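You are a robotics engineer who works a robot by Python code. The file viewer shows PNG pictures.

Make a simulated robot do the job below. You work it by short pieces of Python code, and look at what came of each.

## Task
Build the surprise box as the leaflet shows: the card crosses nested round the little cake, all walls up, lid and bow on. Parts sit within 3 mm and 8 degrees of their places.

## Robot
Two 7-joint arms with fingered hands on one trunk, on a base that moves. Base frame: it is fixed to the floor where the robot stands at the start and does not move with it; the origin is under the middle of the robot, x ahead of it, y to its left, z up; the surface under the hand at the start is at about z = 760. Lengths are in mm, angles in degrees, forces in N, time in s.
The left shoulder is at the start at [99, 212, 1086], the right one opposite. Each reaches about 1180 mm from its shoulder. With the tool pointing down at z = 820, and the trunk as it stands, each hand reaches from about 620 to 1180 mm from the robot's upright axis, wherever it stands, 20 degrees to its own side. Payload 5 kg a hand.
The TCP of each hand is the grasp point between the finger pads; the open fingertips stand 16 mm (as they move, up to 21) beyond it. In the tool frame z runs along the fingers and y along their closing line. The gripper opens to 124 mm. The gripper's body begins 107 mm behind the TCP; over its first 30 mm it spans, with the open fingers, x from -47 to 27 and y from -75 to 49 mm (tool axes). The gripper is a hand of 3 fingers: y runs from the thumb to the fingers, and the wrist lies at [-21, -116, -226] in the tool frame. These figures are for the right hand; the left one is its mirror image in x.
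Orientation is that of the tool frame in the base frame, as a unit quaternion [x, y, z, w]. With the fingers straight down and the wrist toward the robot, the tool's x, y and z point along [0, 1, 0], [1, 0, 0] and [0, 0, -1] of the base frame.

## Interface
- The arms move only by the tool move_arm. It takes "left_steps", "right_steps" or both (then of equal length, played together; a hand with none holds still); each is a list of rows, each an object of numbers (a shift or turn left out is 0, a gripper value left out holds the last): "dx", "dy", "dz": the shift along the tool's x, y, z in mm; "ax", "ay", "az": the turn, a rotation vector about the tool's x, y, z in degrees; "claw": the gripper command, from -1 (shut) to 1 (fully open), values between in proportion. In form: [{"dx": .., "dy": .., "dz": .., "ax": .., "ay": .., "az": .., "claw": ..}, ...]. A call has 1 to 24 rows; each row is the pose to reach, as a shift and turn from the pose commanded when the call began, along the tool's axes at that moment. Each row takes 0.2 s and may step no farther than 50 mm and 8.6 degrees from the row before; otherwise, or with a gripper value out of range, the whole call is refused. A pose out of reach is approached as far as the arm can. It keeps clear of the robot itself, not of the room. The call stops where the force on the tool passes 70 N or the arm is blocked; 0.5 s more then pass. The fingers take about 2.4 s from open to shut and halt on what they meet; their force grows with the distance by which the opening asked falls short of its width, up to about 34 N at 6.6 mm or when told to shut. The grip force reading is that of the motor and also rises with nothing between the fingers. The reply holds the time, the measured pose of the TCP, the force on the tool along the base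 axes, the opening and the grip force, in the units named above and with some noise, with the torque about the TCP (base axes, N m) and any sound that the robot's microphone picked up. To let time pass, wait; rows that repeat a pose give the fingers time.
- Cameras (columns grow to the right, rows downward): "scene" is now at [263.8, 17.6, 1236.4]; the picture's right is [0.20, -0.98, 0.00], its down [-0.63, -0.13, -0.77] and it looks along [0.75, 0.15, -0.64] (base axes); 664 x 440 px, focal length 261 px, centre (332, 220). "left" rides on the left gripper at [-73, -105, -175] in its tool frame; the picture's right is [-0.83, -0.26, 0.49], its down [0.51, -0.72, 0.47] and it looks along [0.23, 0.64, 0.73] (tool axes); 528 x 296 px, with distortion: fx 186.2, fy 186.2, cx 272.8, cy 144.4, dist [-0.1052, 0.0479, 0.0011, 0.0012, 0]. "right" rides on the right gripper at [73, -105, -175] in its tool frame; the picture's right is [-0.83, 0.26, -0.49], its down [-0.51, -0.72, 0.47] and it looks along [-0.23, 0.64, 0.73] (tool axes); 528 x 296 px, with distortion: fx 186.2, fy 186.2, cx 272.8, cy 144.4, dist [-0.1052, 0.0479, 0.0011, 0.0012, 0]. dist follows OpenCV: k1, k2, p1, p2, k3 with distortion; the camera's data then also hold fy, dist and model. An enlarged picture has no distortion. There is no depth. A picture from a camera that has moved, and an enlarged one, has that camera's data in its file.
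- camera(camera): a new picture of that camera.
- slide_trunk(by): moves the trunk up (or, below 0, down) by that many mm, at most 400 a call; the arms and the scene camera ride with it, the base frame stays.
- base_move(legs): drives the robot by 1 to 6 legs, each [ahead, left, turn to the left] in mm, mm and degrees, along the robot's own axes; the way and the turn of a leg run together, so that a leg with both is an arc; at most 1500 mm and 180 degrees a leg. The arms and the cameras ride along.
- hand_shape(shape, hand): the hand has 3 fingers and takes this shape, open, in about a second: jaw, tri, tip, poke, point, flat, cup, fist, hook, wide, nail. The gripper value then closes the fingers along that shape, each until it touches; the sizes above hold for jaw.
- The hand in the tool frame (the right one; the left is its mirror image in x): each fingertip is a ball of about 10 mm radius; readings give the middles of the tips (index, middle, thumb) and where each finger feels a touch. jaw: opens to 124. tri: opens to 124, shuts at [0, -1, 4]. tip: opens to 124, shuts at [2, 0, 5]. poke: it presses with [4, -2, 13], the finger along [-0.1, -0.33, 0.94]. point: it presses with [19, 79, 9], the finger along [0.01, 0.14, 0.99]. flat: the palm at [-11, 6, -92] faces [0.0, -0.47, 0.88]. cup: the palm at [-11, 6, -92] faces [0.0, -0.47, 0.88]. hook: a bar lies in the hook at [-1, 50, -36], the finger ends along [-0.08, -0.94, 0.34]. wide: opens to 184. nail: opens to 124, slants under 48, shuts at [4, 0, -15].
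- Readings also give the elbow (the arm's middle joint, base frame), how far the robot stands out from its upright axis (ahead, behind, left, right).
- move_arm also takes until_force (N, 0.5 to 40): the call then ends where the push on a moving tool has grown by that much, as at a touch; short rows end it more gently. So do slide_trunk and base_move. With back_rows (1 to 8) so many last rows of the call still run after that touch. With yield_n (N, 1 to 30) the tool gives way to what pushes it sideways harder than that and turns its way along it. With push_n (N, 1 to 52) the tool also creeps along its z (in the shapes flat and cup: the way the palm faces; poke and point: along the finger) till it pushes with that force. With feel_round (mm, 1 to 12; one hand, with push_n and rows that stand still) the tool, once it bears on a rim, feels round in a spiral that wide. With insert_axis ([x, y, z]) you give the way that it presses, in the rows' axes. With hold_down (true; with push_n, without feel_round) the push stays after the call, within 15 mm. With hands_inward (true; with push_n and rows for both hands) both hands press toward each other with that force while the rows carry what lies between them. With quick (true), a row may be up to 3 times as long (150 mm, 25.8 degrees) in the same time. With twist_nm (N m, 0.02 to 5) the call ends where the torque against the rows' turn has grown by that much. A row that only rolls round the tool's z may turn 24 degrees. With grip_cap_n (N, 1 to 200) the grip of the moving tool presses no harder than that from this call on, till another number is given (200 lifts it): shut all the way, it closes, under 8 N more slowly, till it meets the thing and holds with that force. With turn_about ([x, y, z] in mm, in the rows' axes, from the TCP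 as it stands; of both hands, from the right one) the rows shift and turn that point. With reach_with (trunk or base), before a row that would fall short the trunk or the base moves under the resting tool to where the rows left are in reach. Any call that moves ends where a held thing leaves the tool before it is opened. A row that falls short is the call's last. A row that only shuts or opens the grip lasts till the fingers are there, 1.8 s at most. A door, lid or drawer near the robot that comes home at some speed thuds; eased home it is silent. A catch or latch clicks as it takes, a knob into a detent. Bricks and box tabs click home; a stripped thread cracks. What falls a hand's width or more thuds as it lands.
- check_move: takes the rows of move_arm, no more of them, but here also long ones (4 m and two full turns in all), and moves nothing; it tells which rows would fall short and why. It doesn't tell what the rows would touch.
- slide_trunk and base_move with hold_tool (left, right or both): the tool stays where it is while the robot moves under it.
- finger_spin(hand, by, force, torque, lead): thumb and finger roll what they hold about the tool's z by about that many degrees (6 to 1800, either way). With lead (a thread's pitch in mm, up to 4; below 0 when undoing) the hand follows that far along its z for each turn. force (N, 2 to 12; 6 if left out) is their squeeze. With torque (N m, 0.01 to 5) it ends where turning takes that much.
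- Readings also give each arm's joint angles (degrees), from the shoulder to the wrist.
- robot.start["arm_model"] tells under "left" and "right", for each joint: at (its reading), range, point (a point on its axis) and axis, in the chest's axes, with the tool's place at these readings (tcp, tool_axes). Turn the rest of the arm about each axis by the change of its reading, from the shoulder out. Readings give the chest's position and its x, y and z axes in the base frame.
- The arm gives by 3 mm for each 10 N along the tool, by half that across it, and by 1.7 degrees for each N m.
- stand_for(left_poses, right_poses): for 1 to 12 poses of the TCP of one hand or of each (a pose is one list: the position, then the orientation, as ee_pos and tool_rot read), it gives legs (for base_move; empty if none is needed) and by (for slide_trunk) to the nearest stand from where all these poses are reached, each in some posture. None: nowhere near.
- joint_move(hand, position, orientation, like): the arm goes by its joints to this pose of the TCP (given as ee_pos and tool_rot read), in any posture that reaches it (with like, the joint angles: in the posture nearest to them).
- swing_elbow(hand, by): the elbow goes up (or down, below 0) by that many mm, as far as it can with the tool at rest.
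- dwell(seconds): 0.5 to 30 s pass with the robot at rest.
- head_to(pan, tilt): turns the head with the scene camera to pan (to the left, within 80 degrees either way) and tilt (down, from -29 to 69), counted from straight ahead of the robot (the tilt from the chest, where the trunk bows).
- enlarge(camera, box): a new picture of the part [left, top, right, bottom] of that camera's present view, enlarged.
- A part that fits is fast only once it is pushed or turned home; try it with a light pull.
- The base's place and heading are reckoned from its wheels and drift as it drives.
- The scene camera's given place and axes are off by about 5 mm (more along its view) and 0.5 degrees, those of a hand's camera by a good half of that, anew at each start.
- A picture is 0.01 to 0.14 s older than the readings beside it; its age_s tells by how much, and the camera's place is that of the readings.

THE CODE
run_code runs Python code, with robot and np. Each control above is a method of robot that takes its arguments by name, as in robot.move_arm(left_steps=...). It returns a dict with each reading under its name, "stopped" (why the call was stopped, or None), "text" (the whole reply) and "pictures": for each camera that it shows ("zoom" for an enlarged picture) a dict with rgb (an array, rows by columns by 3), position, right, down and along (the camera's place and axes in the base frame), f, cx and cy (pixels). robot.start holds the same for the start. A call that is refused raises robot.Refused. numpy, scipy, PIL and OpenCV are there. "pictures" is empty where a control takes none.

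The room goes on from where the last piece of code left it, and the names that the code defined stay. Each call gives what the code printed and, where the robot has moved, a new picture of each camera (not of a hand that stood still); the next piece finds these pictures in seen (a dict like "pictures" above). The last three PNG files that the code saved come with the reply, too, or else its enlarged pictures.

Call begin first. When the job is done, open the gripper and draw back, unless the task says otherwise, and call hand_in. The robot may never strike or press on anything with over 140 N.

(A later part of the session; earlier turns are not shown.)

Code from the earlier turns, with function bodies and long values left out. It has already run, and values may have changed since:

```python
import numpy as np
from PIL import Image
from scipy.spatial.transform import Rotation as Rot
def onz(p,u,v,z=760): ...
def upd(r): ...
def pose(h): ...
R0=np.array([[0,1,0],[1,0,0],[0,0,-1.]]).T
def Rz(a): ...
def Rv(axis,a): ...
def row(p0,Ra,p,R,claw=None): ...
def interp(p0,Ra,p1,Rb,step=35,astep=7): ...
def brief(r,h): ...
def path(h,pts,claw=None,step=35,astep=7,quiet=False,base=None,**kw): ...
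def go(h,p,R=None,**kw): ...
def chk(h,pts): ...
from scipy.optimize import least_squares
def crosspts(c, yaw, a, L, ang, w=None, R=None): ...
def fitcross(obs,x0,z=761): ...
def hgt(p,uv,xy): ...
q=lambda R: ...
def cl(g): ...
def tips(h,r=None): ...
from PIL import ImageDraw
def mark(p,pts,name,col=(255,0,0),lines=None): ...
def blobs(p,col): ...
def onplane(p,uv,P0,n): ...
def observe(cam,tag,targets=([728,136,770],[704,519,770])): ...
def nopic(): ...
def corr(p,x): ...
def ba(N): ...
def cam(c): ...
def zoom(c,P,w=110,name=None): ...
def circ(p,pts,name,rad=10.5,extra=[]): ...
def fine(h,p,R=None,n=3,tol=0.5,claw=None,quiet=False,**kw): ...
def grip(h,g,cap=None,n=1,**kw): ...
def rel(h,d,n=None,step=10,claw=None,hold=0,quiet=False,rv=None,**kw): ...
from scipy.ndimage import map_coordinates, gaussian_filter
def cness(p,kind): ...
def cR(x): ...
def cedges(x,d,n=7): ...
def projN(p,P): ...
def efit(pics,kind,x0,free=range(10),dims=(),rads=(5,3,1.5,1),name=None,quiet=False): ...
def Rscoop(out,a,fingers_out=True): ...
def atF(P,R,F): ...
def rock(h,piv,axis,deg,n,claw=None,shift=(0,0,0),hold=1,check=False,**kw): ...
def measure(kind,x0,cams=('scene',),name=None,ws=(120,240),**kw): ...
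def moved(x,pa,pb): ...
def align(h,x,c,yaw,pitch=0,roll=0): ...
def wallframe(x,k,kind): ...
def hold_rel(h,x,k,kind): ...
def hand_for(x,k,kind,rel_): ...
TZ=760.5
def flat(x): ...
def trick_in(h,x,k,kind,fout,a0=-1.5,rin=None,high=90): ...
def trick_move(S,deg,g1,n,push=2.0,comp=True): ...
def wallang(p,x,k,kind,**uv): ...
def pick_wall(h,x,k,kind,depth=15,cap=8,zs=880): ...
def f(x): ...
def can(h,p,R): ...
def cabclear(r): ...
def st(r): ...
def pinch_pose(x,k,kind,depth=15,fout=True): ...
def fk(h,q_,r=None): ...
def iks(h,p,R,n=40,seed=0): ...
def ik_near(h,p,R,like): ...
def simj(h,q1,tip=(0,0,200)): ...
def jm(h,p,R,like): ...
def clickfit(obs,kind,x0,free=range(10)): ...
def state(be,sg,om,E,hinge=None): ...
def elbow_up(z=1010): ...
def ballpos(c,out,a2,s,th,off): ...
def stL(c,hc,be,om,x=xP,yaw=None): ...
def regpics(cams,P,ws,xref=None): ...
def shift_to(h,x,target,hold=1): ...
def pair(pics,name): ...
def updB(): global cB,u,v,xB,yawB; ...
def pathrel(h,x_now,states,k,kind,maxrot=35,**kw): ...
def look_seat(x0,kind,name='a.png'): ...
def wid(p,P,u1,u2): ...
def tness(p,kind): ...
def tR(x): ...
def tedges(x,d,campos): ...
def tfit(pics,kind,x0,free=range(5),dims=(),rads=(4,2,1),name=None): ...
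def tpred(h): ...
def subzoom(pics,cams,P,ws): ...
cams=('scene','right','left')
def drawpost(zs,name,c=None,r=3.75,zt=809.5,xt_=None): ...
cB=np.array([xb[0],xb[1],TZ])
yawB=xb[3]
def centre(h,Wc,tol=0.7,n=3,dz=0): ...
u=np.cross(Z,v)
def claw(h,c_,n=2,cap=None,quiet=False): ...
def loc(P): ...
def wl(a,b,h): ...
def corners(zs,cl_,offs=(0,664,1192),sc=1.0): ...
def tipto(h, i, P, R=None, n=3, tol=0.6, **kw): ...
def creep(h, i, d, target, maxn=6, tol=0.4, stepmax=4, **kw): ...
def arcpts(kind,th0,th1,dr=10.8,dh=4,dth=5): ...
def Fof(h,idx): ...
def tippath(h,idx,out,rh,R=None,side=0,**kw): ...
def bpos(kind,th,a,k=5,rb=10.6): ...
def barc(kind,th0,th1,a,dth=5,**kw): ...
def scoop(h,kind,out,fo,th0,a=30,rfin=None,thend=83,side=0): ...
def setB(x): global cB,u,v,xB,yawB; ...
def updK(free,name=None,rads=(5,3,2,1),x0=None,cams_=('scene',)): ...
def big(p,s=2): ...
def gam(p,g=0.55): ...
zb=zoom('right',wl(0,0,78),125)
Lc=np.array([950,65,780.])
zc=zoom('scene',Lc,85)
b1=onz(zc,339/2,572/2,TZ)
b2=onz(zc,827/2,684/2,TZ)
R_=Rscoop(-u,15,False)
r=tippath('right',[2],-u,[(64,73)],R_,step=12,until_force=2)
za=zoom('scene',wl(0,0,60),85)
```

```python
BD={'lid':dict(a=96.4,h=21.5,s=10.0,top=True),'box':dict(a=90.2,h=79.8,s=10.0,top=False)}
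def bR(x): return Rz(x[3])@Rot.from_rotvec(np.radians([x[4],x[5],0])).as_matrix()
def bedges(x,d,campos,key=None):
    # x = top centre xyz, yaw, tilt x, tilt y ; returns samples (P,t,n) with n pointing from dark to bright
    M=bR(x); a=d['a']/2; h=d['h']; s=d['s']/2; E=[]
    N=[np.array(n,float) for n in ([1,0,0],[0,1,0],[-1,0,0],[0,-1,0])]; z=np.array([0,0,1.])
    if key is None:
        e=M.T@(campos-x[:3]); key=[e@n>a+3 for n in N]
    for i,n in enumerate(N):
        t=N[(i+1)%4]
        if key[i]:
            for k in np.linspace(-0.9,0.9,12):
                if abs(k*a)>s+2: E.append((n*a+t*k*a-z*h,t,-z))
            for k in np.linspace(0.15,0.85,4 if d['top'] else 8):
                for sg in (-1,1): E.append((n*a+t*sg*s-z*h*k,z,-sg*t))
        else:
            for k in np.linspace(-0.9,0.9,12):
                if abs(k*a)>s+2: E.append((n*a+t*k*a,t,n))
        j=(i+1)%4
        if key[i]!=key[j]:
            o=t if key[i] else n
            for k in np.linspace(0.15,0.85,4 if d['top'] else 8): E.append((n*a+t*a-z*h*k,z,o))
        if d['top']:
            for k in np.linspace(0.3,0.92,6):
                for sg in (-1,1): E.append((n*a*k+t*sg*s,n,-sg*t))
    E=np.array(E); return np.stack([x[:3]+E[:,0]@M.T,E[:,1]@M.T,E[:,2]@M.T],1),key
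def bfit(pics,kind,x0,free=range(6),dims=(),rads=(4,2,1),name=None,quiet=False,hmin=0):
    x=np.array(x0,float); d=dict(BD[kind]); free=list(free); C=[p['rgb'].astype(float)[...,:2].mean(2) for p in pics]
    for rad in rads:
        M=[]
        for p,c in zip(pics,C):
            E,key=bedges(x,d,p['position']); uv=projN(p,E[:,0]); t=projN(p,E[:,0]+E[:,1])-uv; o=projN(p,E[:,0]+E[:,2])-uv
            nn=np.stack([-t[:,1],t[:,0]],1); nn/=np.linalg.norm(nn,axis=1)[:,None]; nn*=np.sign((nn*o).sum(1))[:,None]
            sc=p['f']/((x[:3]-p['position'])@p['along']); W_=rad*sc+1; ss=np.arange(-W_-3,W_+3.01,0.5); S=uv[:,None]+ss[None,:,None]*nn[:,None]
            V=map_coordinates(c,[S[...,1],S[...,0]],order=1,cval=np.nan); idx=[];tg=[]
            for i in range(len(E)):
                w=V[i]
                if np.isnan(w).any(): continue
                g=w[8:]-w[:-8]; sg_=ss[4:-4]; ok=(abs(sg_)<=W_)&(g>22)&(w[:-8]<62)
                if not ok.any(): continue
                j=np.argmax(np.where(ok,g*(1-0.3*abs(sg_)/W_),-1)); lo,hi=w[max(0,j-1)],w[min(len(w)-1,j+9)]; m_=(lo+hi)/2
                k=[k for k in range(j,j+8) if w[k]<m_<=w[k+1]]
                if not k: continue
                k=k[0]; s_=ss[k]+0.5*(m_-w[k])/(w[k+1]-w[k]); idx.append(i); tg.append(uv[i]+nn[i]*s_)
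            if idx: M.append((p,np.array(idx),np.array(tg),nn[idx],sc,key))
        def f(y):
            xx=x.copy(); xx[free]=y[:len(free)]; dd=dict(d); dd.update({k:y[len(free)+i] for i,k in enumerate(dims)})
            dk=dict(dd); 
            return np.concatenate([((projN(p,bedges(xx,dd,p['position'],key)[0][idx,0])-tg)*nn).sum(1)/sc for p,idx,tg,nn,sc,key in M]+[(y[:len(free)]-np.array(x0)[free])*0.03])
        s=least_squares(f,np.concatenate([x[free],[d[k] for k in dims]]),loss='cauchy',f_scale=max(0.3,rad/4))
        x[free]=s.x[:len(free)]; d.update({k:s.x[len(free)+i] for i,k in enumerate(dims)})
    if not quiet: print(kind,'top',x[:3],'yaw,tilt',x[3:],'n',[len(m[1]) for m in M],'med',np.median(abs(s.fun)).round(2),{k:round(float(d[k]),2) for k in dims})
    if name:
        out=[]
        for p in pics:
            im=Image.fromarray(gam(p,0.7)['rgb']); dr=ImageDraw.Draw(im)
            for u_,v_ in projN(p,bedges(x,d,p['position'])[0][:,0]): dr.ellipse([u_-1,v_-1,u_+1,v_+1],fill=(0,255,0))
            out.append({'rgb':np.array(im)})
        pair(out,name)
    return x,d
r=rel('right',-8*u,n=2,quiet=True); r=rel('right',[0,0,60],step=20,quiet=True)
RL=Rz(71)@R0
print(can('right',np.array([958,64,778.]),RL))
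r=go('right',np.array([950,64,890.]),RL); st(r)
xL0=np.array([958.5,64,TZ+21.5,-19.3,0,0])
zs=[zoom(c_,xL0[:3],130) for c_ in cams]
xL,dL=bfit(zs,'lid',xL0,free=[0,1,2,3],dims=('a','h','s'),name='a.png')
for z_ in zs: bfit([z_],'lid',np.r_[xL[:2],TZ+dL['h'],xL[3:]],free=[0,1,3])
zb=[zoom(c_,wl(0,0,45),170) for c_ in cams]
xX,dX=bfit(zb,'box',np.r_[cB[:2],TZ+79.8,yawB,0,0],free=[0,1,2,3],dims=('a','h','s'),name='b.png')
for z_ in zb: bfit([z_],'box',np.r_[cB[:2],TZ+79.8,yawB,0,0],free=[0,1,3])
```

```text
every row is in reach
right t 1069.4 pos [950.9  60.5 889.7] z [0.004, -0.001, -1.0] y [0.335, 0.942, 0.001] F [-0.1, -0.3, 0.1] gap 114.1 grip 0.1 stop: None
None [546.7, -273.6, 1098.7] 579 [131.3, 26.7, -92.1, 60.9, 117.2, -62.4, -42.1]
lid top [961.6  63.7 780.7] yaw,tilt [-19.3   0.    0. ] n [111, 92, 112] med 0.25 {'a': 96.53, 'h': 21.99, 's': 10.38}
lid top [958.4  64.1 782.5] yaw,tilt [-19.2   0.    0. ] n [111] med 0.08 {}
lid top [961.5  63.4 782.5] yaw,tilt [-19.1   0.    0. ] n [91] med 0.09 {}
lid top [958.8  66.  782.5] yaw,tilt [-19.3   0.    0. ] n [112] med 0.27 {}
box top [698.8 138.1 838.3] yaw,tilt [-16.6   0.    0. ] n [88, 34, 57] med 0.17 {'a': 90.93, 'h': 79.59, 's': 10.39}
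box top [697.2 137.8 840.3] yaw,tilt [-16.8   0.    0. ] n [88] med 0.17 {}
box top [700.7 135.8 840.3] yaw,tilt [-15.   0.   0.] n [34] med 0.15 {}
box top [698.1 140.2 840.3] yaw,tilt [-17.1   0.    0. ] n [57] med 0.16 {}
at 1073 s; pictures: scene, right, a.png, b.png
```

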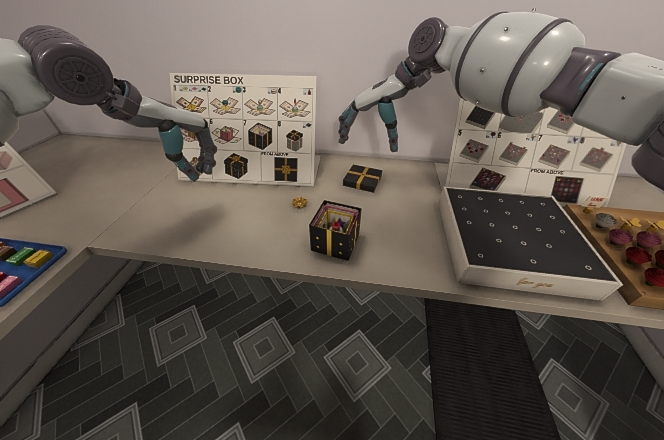

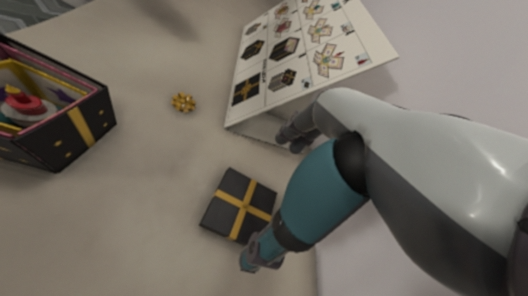

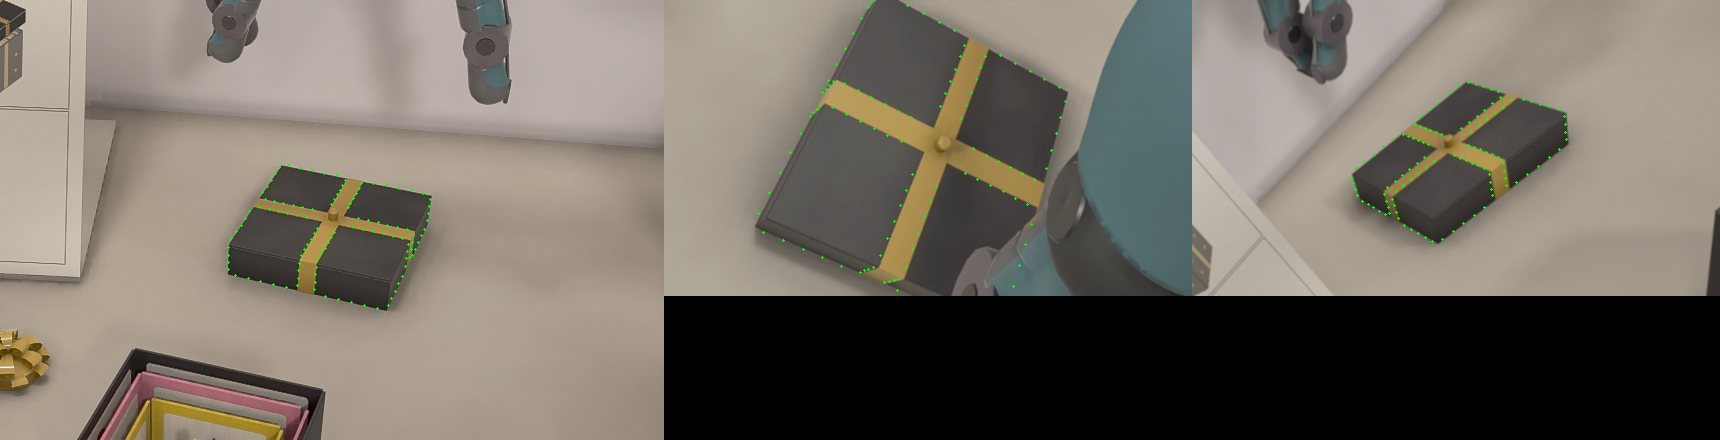

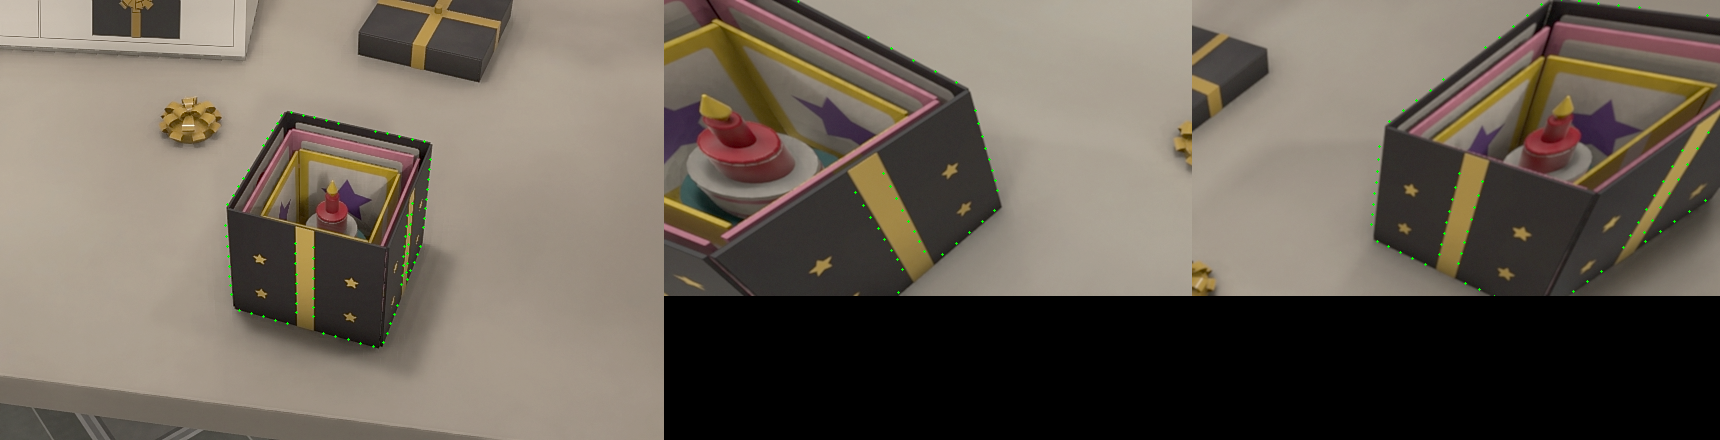

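```python
BD['lid'].update(a=96.5,h=22.0,s=10.4); BD['box'].update(a=90.4,s=10.4)
RL=Rz(70.8)@R0
Lc=np.array([959.8,64.0,TZ])
r=fine('right',Lc+[0,0,50]+RL[:,0]*1.5,RL)
r=claw('right',0.85,n=3)
r=fine('right',Lc+[0,0,19]+RL[:,0]*1.5,RL,until_force=2.5,n=2)
print(tips('right'))
zs=[zoom(c_,xL0[:3],130) for c_ in cams]
pair(zs,'a.png')
```

```text
right t 1078.1 pos [958.4  64.1 810.5] z [0.002, 0.002, -1.0] y [0.326, 0.946, 0.002] F [0.0, 0.2, -0.7] gap 114.1 grip 0.1 stop: None
right t 1079.0 pos [958.3  64.2 810.6] z [0.002, 0.002, -1.0] y [0.326, 0.946, 0.002] F [-0.7, 0.2, 0.6] gap 112.4 grip 0.1 stop: None
right t 1081.7 pos [959.2  63.3 778.6] z [0.006, -0.001, -1.0] y [0.324, 0.946, 0.001] F [0.4, -0.1, 0.1] gap 112.4 grip 0.0 stop: None
[[974.2 128.9 773. ]
 [995.6 123.2 773.5]
 [937.   -0.7 775.6]]
at 1082 s; pictures: scene, right, a.png
```

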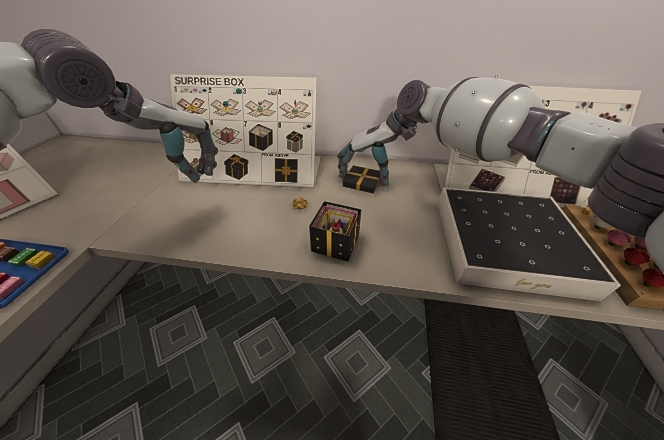

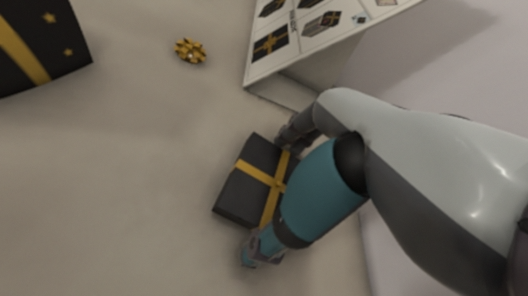

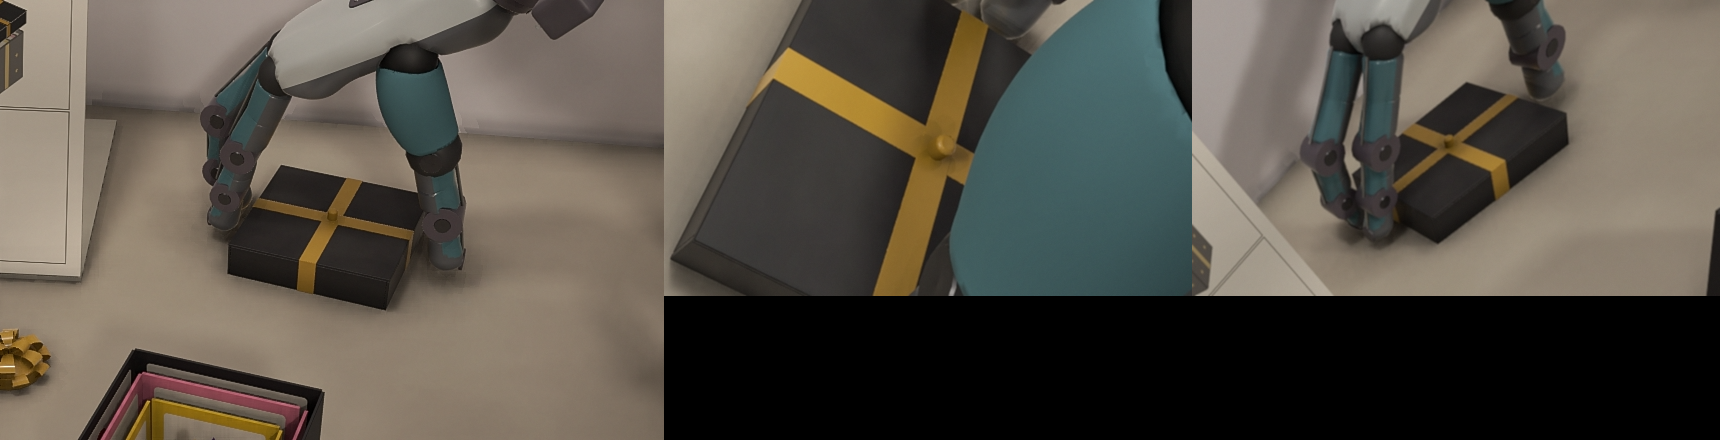

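```python
r=rel('right',[0,0,1.2],n=1,hold=1,quiet=True)
r=grip('right',-10,cap=8,n=3)
r=rel('right',[0,0,30],step=5)
p,R=pose('right')
x0=np.r_[p[:2]+[0.5,0.5],TZ+22+30,-19.2,0,0]
zs=[zoom(c_,x0[:3]-[0,0,10],140) for c_ in cams]
xL,_=bfit(zs,'lid',x0,name='a.png',rads=(5,3,2,1))
for z_ in zs: bfit([z_],'lid',xL)
```

```text
right t 1083.7 pos [958.9  63.2 780.9] z [0.006, -0.001, -1.0] y [0.324, 0.946, 0.001] F [0.6, -0.1, 0.3] gap 95.1 grip 8.0 stop: None
   > right_touch: [[7.5, 50.0, 4.9], [-14.6, 48.6, 5.0], [0.1, -47.6, 3.1]]
right t 1085.4 pos [958.1  63.3 811. ] z [0.006, -0.001, -1.0] y [0.324, 0.946, 0.001] F [-0.2, 0.0, 0.1] gap 95.5 grip 7.8 stop: None
   > right_touch: [[7.6, 50.5, 5.3], [-15.4, 48.8, 4.7], [0.3, -47.2, 3.0]]
lid top [959.9  62.4 811.3] yaw,tilt [-19.4   0.   -0.4] n [93, 41, 89] med 0.21 {}
lid top [957.9  62.7 812.6] yaw,tilt [-19.3  -0.2  -0. ] n [92] med 0.09 {}
lid top [961.7  62.8 809.5] yaw,tilt [-19.4  -0.8  -0.3] n [40] med 0.07 {}
lid top [960.5  60.8 809.9] yaw,tilt [-19.4  -0.2  -0.5] n [89] med 0.17 {}
at 1085 s; pictures: scene, right, a.png
```

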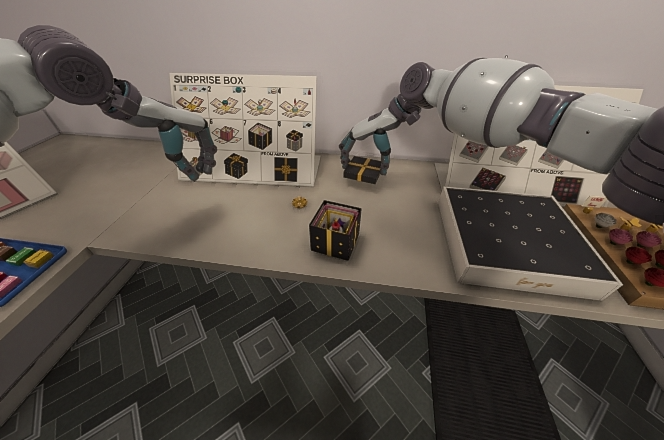

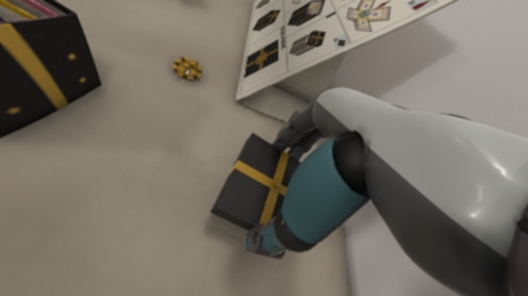

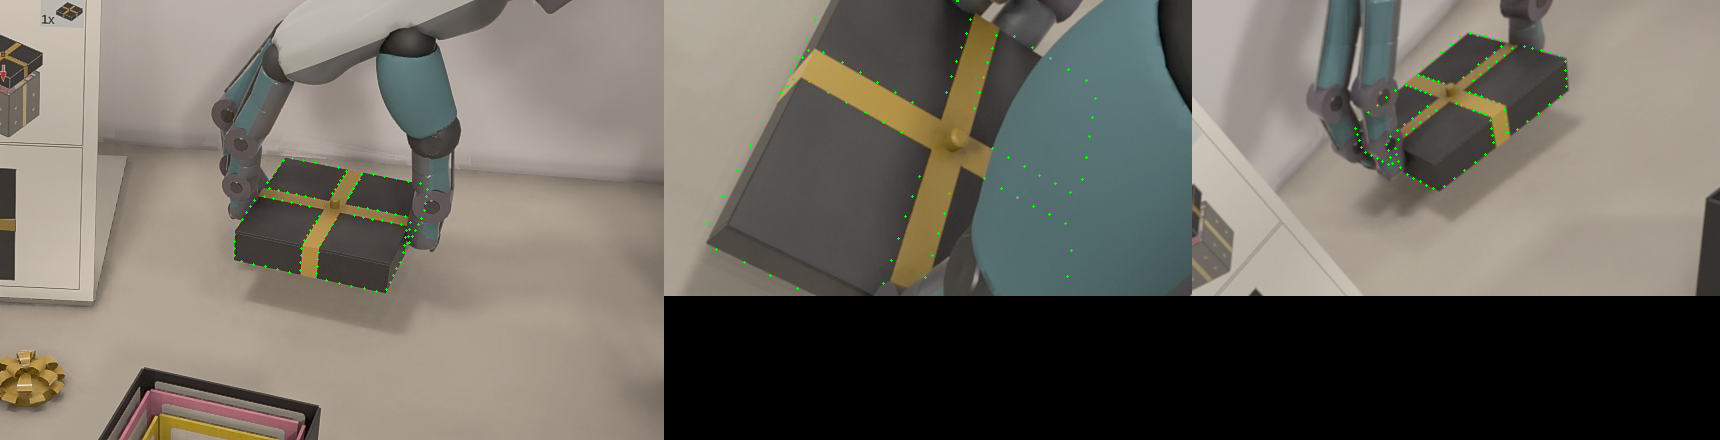

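```python
p,R=pose('right'); xs=np.array([958.2,62.7,812.4,-19.35,0,-0.2]); LF=R.T@(xs[:3]-p); LR=R.T@bR(xs)
def lpred():
    p,R=pose('right'); M=R@LR; yaw=np.degrees(np.arctan2(M[1,0],M[0,0])); rv=np.degrees(Rot.from_matrix(Rz(-yaw)@M).as_rotvec()); return np.r_[p+R@LF,yaw,rv[:2]]
def lidpose(c,yaw):
    R=Rz(yaw)@LR.T; return c-R@LF,R
xX=np.array([697.2,137.8,TZ+79.8,-16.8,0,0])
r=rel('right',[0,0,90],step=20,quiet=True)
r=go('right',*lidpose(xX[:3]+[0,0,62],xX[3]),step=25); st(r)
r=go('left',np.array([755,415,870.]),Rz(-30)@R0)
r=fine('right',*lidpose(xX[:3]+[0,0,30],xX[3]))
def lidbox(name='a.png',cs=('scene','left','right')):
    global xX
    zs=[zoom(c_,np.r_[xX[:2],TZ+60],190) for c_ in cs]
    xX,_=bfit(zs[:1],'box',xX,free=[0,1,3],rads=(3,2,1))
    out=[zs[0]]
    for z_ in zs[1:]:
        x,_=bfit([z_],'box',xX,free=[0,1,2],rads=(4,2,1),quiet=True); d=xX[:3]-x[:3]; print('  reg',d); out.append(dict(z_,position=z_['position']+d))
    print('pred',lpred())
    for z_ in out:
        x,_=bfit([z_],'lid',lpred(),quiet=True); print('  single',x-xX)
    x,_=bfit(out,'lid',lpred(),name=name); print('lid-box',x-xX)
    return x,out
xL,out=lidbox()
bfit(out,'box',xX,free=[0,1,3],name='b.png')
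```

```text
right t 1089.5 pos [696.3 139.4 897.5] z [0.001, 0.004, -1.0] y [0.285, 0.959, 0.004] F [0.1, 0.0, 0.1] gap 95.5 grip 8.1 stop: None
   > right_touch: [[7.8, 49.4, 5.2], [-14.8, 49.1, 5.0], [0.4, -47.9, 3.2]]
None [482.3, -370.7, 1150.2] 464 [138.7, 40.2, -99.5, 109.1, 102.9, -48.6, -7.7]
left t 1090.3 pos [754.2 414.8 868.3] z [0.001, 0.005, -1.0] y [0.867, -0.498, -0.001] F [0.7, -0.1, -0.8] gap 10.4 grip 0.1 stop: None
   > right_touch: [[8.1, 50.2, 5.3], [-15.0, 48.9, 5.0], [0.3, -47.8, 2.9]]
right t 1092.6 pos [698.4 138.9 868.9] z [-0.001, 0.004, -1.0] y [0.279, 0.96, 0.004] F [-0.9, -0.7, 0.0] gap 95.5 grip 8.2 stop: None
   > right_touch: [[7.8, 49.7, 4.9], [-14.9, 48.8, 5.1], [0.6, -48.3, 3.1]]
box top [697.1 137.8 840.3] yaw,tilt [-16.9   0.    0. ] n [67] med 0.17 {}
  reg [-1.8  0.4  2.6]
  reg [-3.3 -0.5 -1.3]
pred [698.5 138.3 870.3 -16.7   0.2   0.3]
  single [ 1.9  1.  29.2  0.5 -0.   0.3]
  single [ 1.2  2.3 30.5  0.7 -0.4 -0.1]
  single [ 1.4  0.7 27.6  0.5 -0.5  0.6]
lid top [698.4 138.9 869.9] yaw,tilt [-16.5  -0.1   0. ] n [81, 40, 51] med 0.15 {}
lid-box [ 1.3  1.  29.6  0.5 -0.1  0. ]
box top [697.1 137.8 840.3] yaw,tilt [-16.9   0.    0. ] n [67, 66, 42] med 0.15 {}
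at 1093 s; pictures: scene, right, left, a.png, b.png
```

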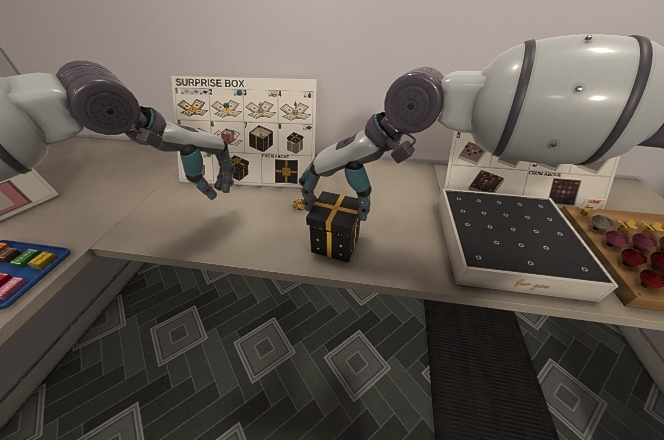

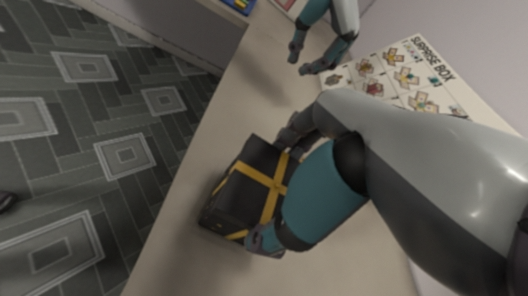

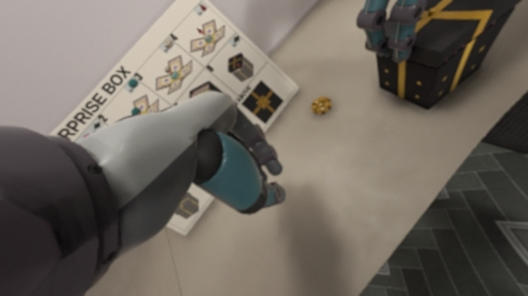

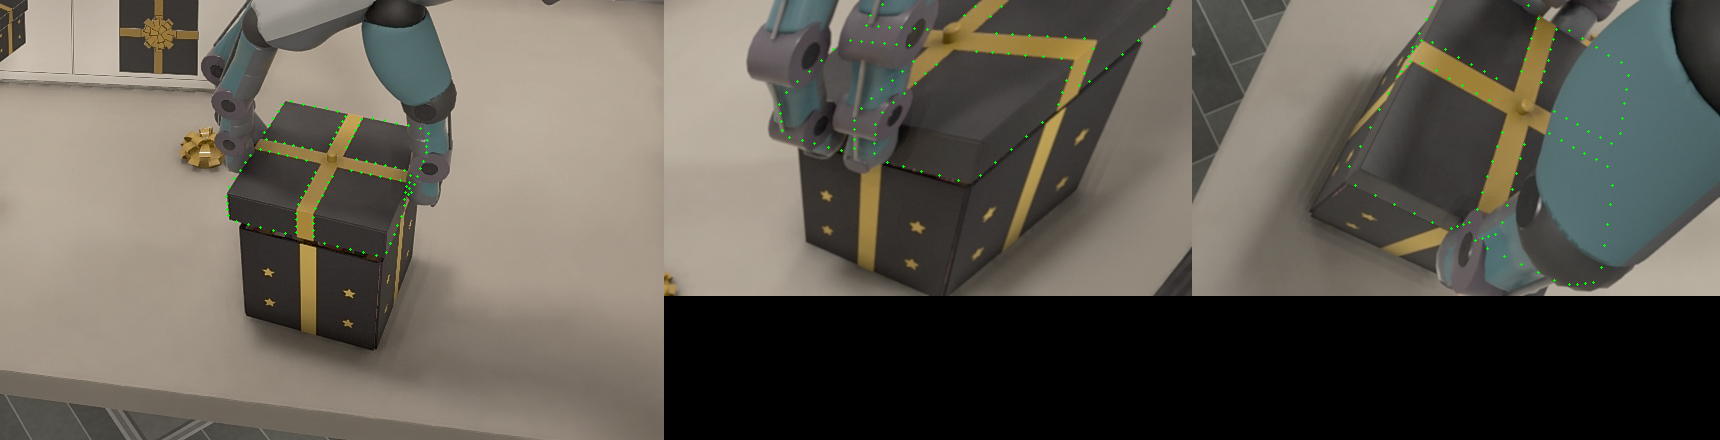

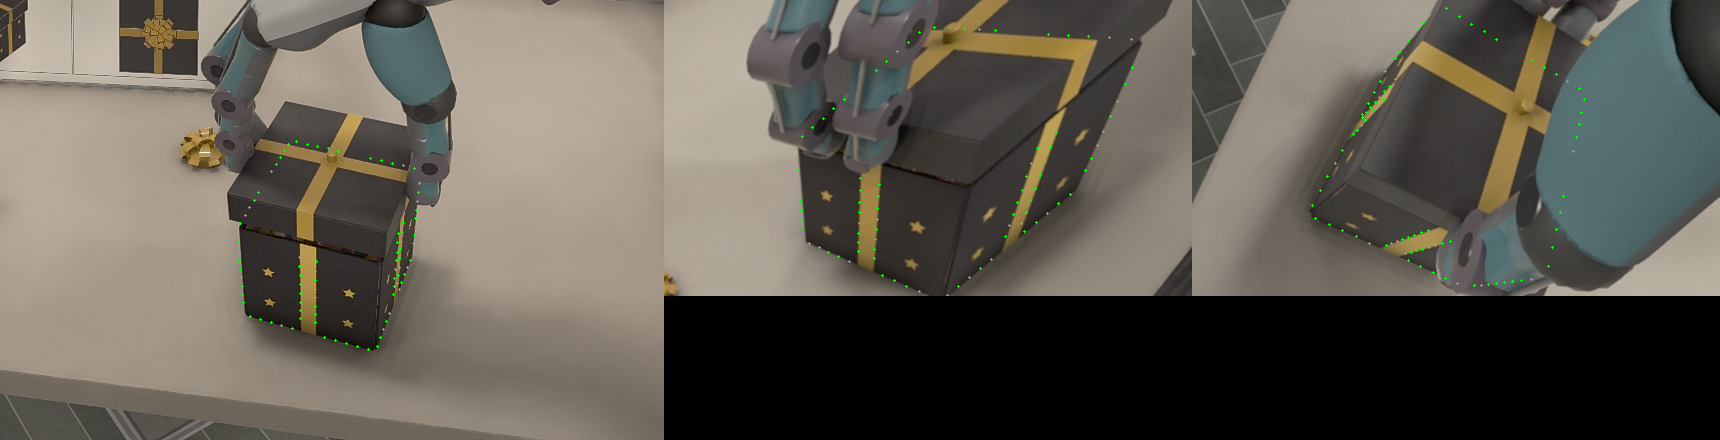

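```python
p,R=pose('right'); LF=R.T@(xL[:3]-p); LR=R.T@bR(xL)
r=fine('right',*lidpose(xX[:3]+[0,0,24.8],xX[3]),n=4,tol=0.5,until_force=1.5)
xL,out=lidbox()
```

```text
right t 1095.8 pos [698.5 136.9 864.1] z [0.005, 0.007, -1.0] y [0.285, 0.959, 0.008] F [0.4, -0.4, 0.2] gap 95.5 grip 7.7 stop: None
   > right_touch: [[8.1, 49.9, 5.1], [-14.3, 49.3, 4.4], [0.2, -47.9, 3.0]]
box top [697.2 137.8 840.3] yaw,tilt [-16.9   0.    0. ] n [64] med 0.17 {}
  reg [-1.8  0.3  2.4]
  reg [-3.3  0.  -0.6]
pred [698.5 136.9 865.1 -16.8   0.1  -0.3]
  single [ 0.4 -1.3 25.7  0.   0.1  0.1]
  single [ 0.5 -0.1 26.2  0.2 -0.  -0.4]
  single [ 0.8 -1.4 23.8  0.  -0.5  0.2]
lid top [697.7 136.5 865.7] yaw,tilt [-16.9   0.   -0.2] n [83, 42, 52] med 0.17 {}
lid-box [ 0.5 -1.3 25.4  0.   0.  -0.2]
at 1096 s; pictures: scene, right, a.png
```

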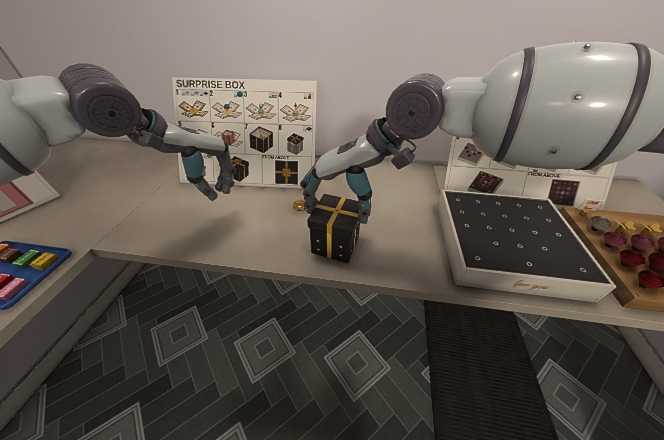

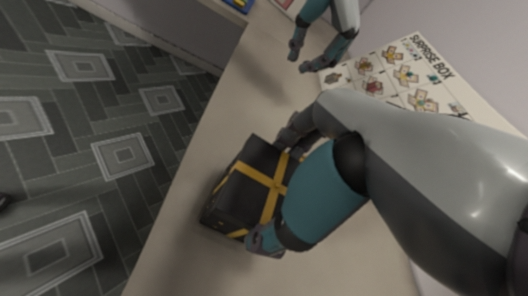

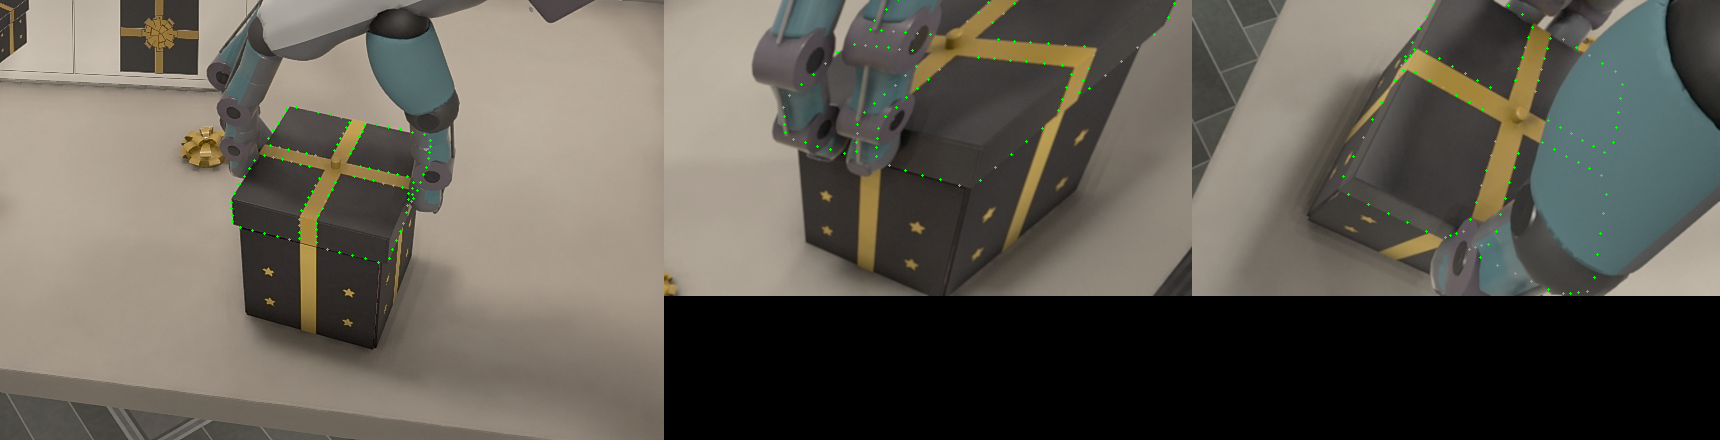

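```python
p0,R=pose('right')
r=rel('right',[-0.4,1.1,-1.0],n=1,hold=2)
p1,_=pose('right'); e=(p0+[-0.5,1.15,0]-p1); e[2]=0; print(e)
r=rel('right',e*0.8+[0,0,-7],step=1.2,until_force=1.5)
xL,out=lidbox()
```

```text
right t 1096.5 pos [698.  137.5 865.4] z [0.003, 0.008, -1.0] y [0.285, 0.959, 0.008] F [-0.1, 0.0, 0.1] gap 95.5 grip 8.1 stop: None
   > right_touch: [[8.2, 50.1, 4.6], [-15.1, 48.5, 4.5], [0.2, -47.7, 3.1]]
[0.  0.6 0. ]
right t 1098.2 pos [697.  137.  857.2] z [0.005, 0.007, -1.0] y [0.285, 0.959, 0.008] F [-0.6, 0.7, -0.1] gap 95.5 grip 8.0 stop: None
   > right_touch: [[8.8, 50.1, 4.6], [-14.7, 49.4, 5.7], [0.0, -47.7, 2.8]]
box top [697.1 137.8 840.3] yaw,tilt [-17.   0.   0.] n [61] med 0.17 {}
  reg [-1.7  0.2  2.4]
  reg [-3.3 -1.1 -1.3]
pred [697.  137.  858.2 -16.8   0.1  -0.3]
  single [ 0.3 -0.3 16.7  0.1  0.2  0.2]
  single [ 0.   0.2 17.3  0.3  0.  -0.8]
  single [ 0.7  0.  13.8  0.1 -0.3  0.1]
lid top [697.2 137.5 857. ] yaw,tilt [-16.9   0.   -0.2] n [82, 50, 50] med 0.18 {}
lid-box [ 0.1 -0.3 16.7  0.1  0.  -0.2]
at 1098 s; pictures: scene, right, a.png
```

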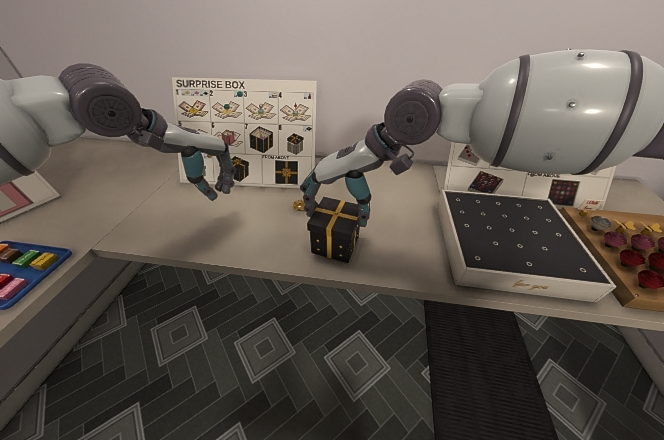

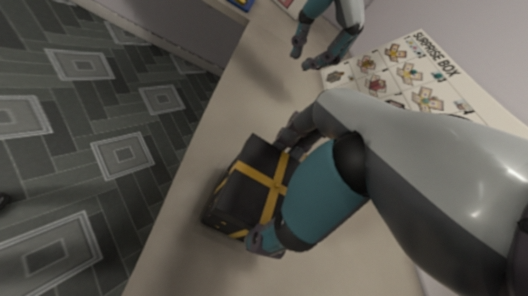

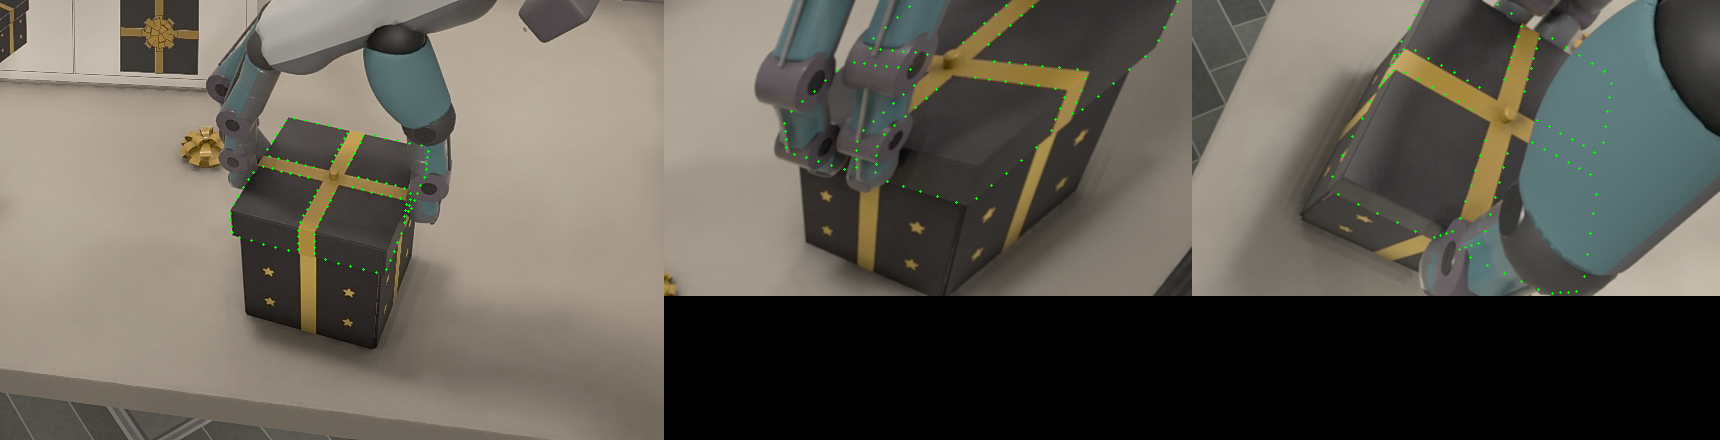

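```python
pc=pose('right')[0]+[-0.1,0.3,0]
for dz in (5,5,8):
    p,_=pose('right'); e=pc-p; e[2]=0
    r=rel('right',e*0.7+[0,0,-dz],step=1.3,until_force=4)
    if r['stopped']: break
xL,out=lidbox()
```

```text
right t 1099.5 pos [696.7 137.7 849.9] z [0.003, 0.008, -1.0] y [0.285, 0.959, 0.008] F [0.1, -0.3, -0.9] gap 95.5 grip 8.2 stop: None
   > right_touch: [[7.2, 49.9, 4.7], [-14.3, 48.5, 4.8], [0.6, -48.5, 3.1]]
right t 1100.5 pos [697.5 139.3 847.4] z [0.005, 0.007, -1.0] y [0.285, 0.959, 0.008] F [0.0, 0.1, 0.1] gap 95.5 grip 8.1 stop: None
   > right_touch: [[7.6, 51.1, 5.7], [-14.3, 49.5, 5.1], [0.2, -47.9, 3.0]]
right t 1102.6 pos [696.5 136.8 840.7] z [0.005, 0.005, -1.0] y [0.285, 0.959, 0.007] F [0.2, -0.2, 1.2] gap 95.5 grip 7.9 stop: stopped in row 7 (right hand): the force on the tool changed by as much as was asked; the commanded pose now lies on the row's line, as far along as the tool got
   > right_touch: [[8.1, 50.1, 5.1], [-14.7, 49.1, 5.2], [0.5, -47.5, 3.4]]
box top [697.1 137.8 840.3] yaw,tilt [-17.   0.   0.] n [67] med 0.25 {}
  reg [-1.4 -0.7 -3. ]
  reg [-2.  -0.4 -2.6]
pred [696.5 136.8 841.7 -16.8   0.   -0.3]
  single [-1.  -0.7  2.2  0.1 -0.1  0.2]
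  single [-1.1  1.4 -0.7  0.6  0.9 -0.6]
  single [-0.2 -0.2 -2.5  0.1 -0.7  0.1]
lid top [695.9 137.5 839.9] yaw,tilt [-16.9   0.3  -3. ] n [86, 60, 48] med 0.41 {}
lid-box [-1.2 -0.3 -0.4  0.1  0.3 -3. ]
at 1103 s; pictures: scene, right, a.png
```

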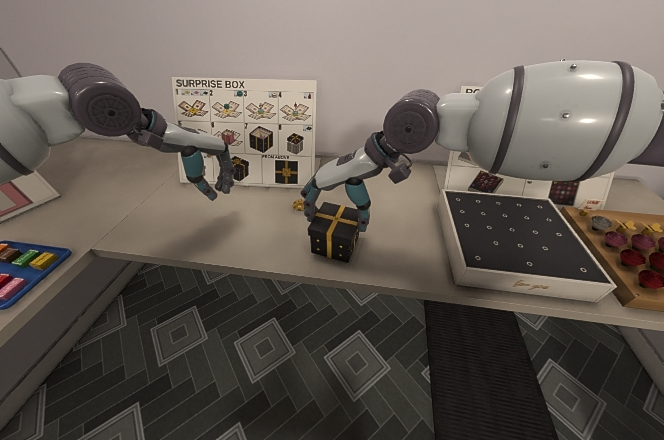

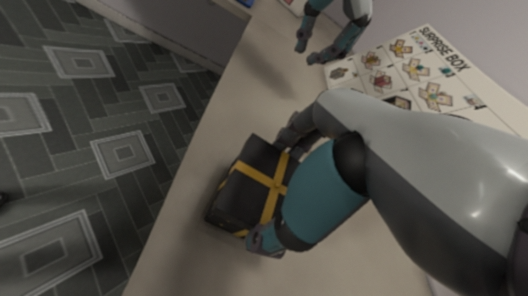

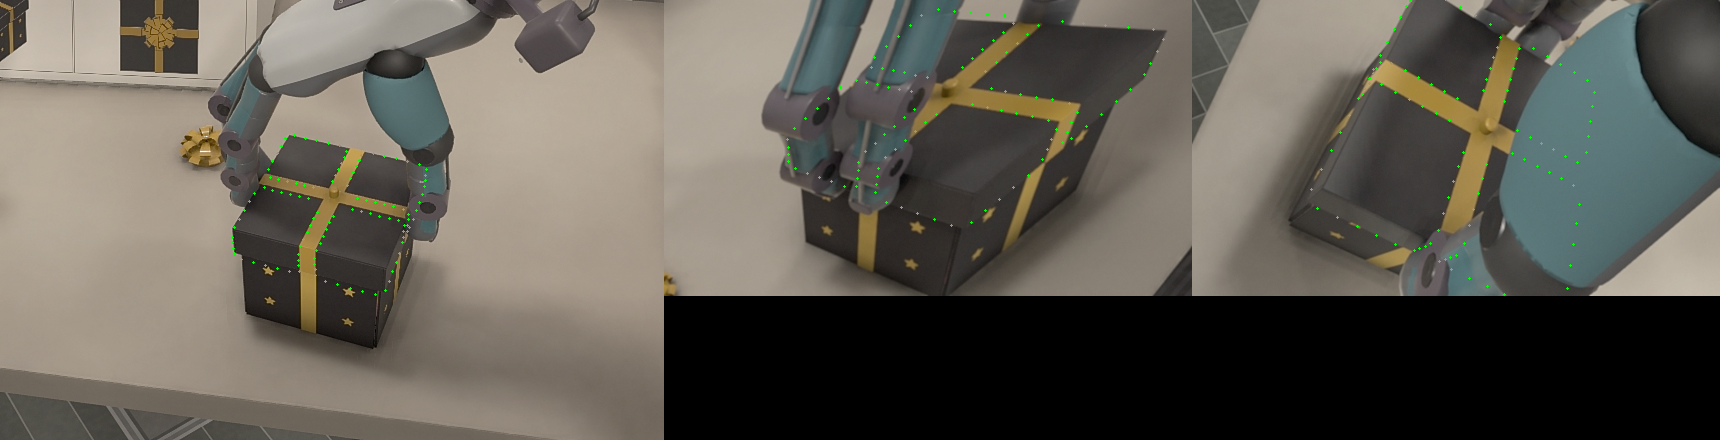

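```python
r=rel('right',[0.8,0.7,0.3],n=1,hold=1)
r=upd(robot.move_arm(right_steps=[dict(dz=0)]*8,push_n=8)); brief(r,'right'); print(r['text'][-400:])
zs=[zoom('scene',np.r_[xX[:2],TZ+55],130)]
xL,_=bfit(zs,'lid',lpred(),name='a.png'); print(xL-xX)
```

```text
right t 1103.1 pos [697.3 137.4 840.9] z [0.003, 0.006, -1.0] y [0.285, 0.959, 0.006] F [-1.3, -0.5, 1.9] gap 95.5 grip 8.1 stop: None
   > right_touch: [[7.9, 49.0, 5.1], [-14.4, 48.9, 4.6], [-0.2, -47.2, 3.2]]
right t 1104.9 pos [696.9 138.9 841. ] z [0.005, 0.007, -1.0] y [0.285, 0.958, 0.008] F [-1.1, -0.2, 7.4] gap 95.3 grip 8.2 stop: None
   > right_touch: [[8.0, 48.6, 4.7], [-15.2, 48.8, 5.3], [0.1, -48.1, 2.5]]
8.0, -45.0, -7.7]
right_elbow: [487.5, -372.0, 1123.0]
right joints allow a turn about the tool's z of: [160.0, -170.0]
trunk travel left (down, up): [-268.0, 296.0]
robot x, y, heading: [0.7, 125.1, -0.2]
stands out: [819.0, 299.0, 725.0, 576.0]
chest position: [87.6, 124.0, 1090.5]
chest axes: [[0.804, -0.003, -0.5946], [0.0038, 1.0, 0.0001], [0.5946, -0.0023, 0.804]]
head pan, tilt: [3.1, 42.0]
lid top [696.8 138.1 842.6] yaw,tilt [-16.9  -0.    0.3] n [80] med 0.07 {}
[-0.4  0.3  2.3  0.1 -0.   0.3]
at 1105 s; pictures: scene, a.png
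```

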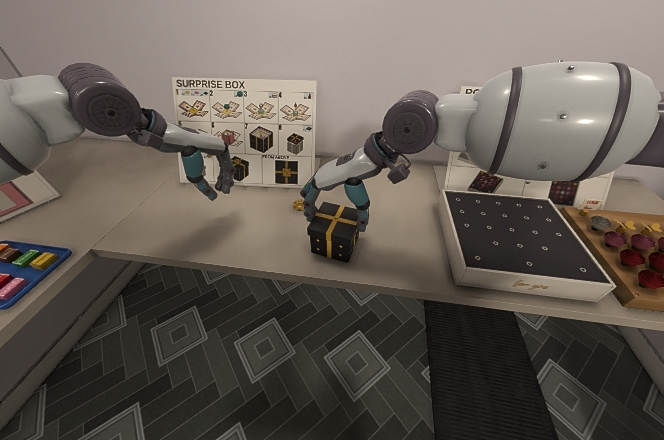

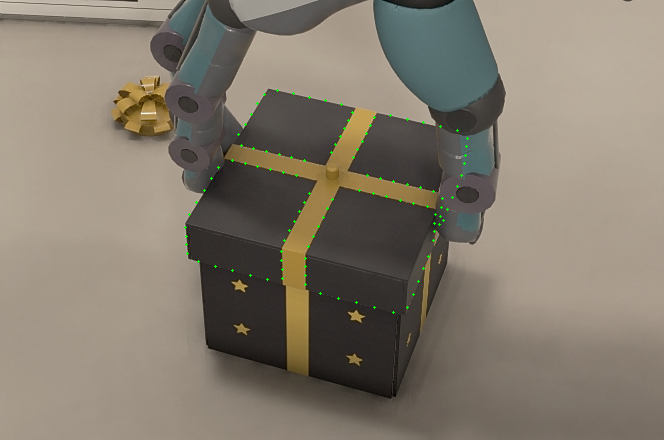

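```python
r=rel('right',[0,0,1.0],n=1,hold=1)
r=claw('right',0.85,n=3,cap=200)
r=rel('right',[0,0,70],step=12,until_force=3)
Bw=np.array([836,250,768.])
zs=[zoom(c_,Bw,55) for c_ in ('scene','left')]
pair([big(gam(z_,0.75)) for z_ in zs],'a.png')
z1=[zoom('scene',np.r_[xX[:2],TZ+55],130)]
xL,_=bfit(z1,'lid',xL,name='b.png'); print(xL-xX)
```

```text
right t 1105.4 pos [696.8 138.4 841.2] z [0.007, 0.007, -1.0] y [0.285, 0.958, 0.009] F [0.4, -0.3, 7.3] gap 95.5 grip 7.7 stop: None
   > right_touch: [[8.2, 48.3, 5.5], [-15.0, 48.8, 4.9], [-0.7, -47.7, 3.5]]
right t 1107.8 pos [696.7 138.5 841.7] z [0.003, 0.008, -1.0] y [0.285, 0.958, 0.008] F [-0.1, -0.6, -1.0] gap 114.3 grip 0.1 stop: None
right t 1111.2 pos [696.4 138.4 908.8] z [0.005, 0.007, -1.0] y [0.285, 0.958, 0.008] F [-0.2, -0.4, 0.1] gap 114.3 grip 0.1 stop: None
lid top [695.8 138.  843.1] yaw,tilt [-16.8  -0.    0.4] n [100] med 0.08 {}
[-1.3  0.1  2.8  0.2 -0.   0.4]
at 1111 s; pictures: scene, right, b.png
```

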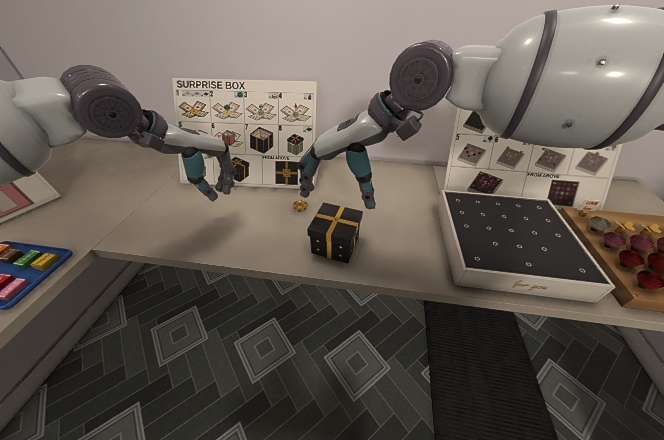

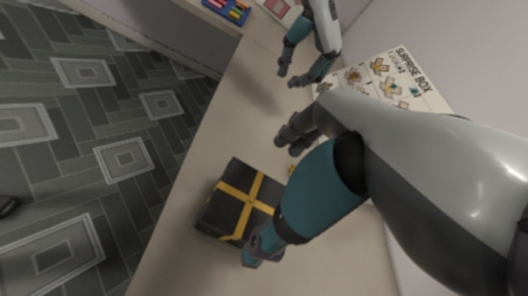

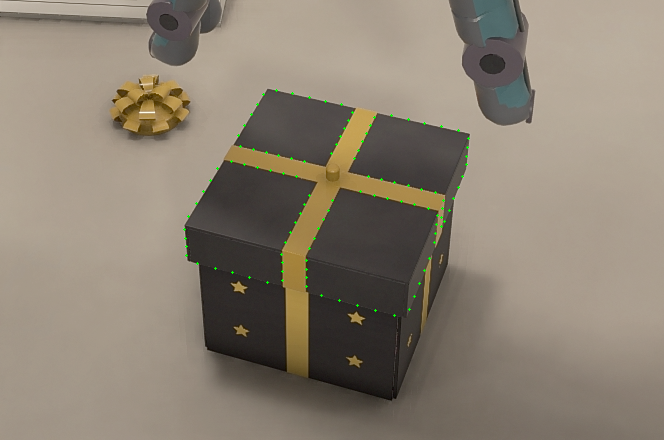

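```python
zs=[zoom(c_,Bw,45) for c_ in ('scene','left')]
Image.fromarray(big(gam(zs[0],0.75))['rgb']).save('d.png'); Image.fromarray(big(gam(zs[1],0.75))['rgb']).save('e.png')
e=robot.enlarge(camera='scene',box=[176,152,260,186])
Image.fromarray(e['pictures']['zoom']['rgb']).resize((1328,880),Image.LANCZOS).save('f.png')
```

```text
at 1111 s; pictures: d.png, e.png, f.png
```

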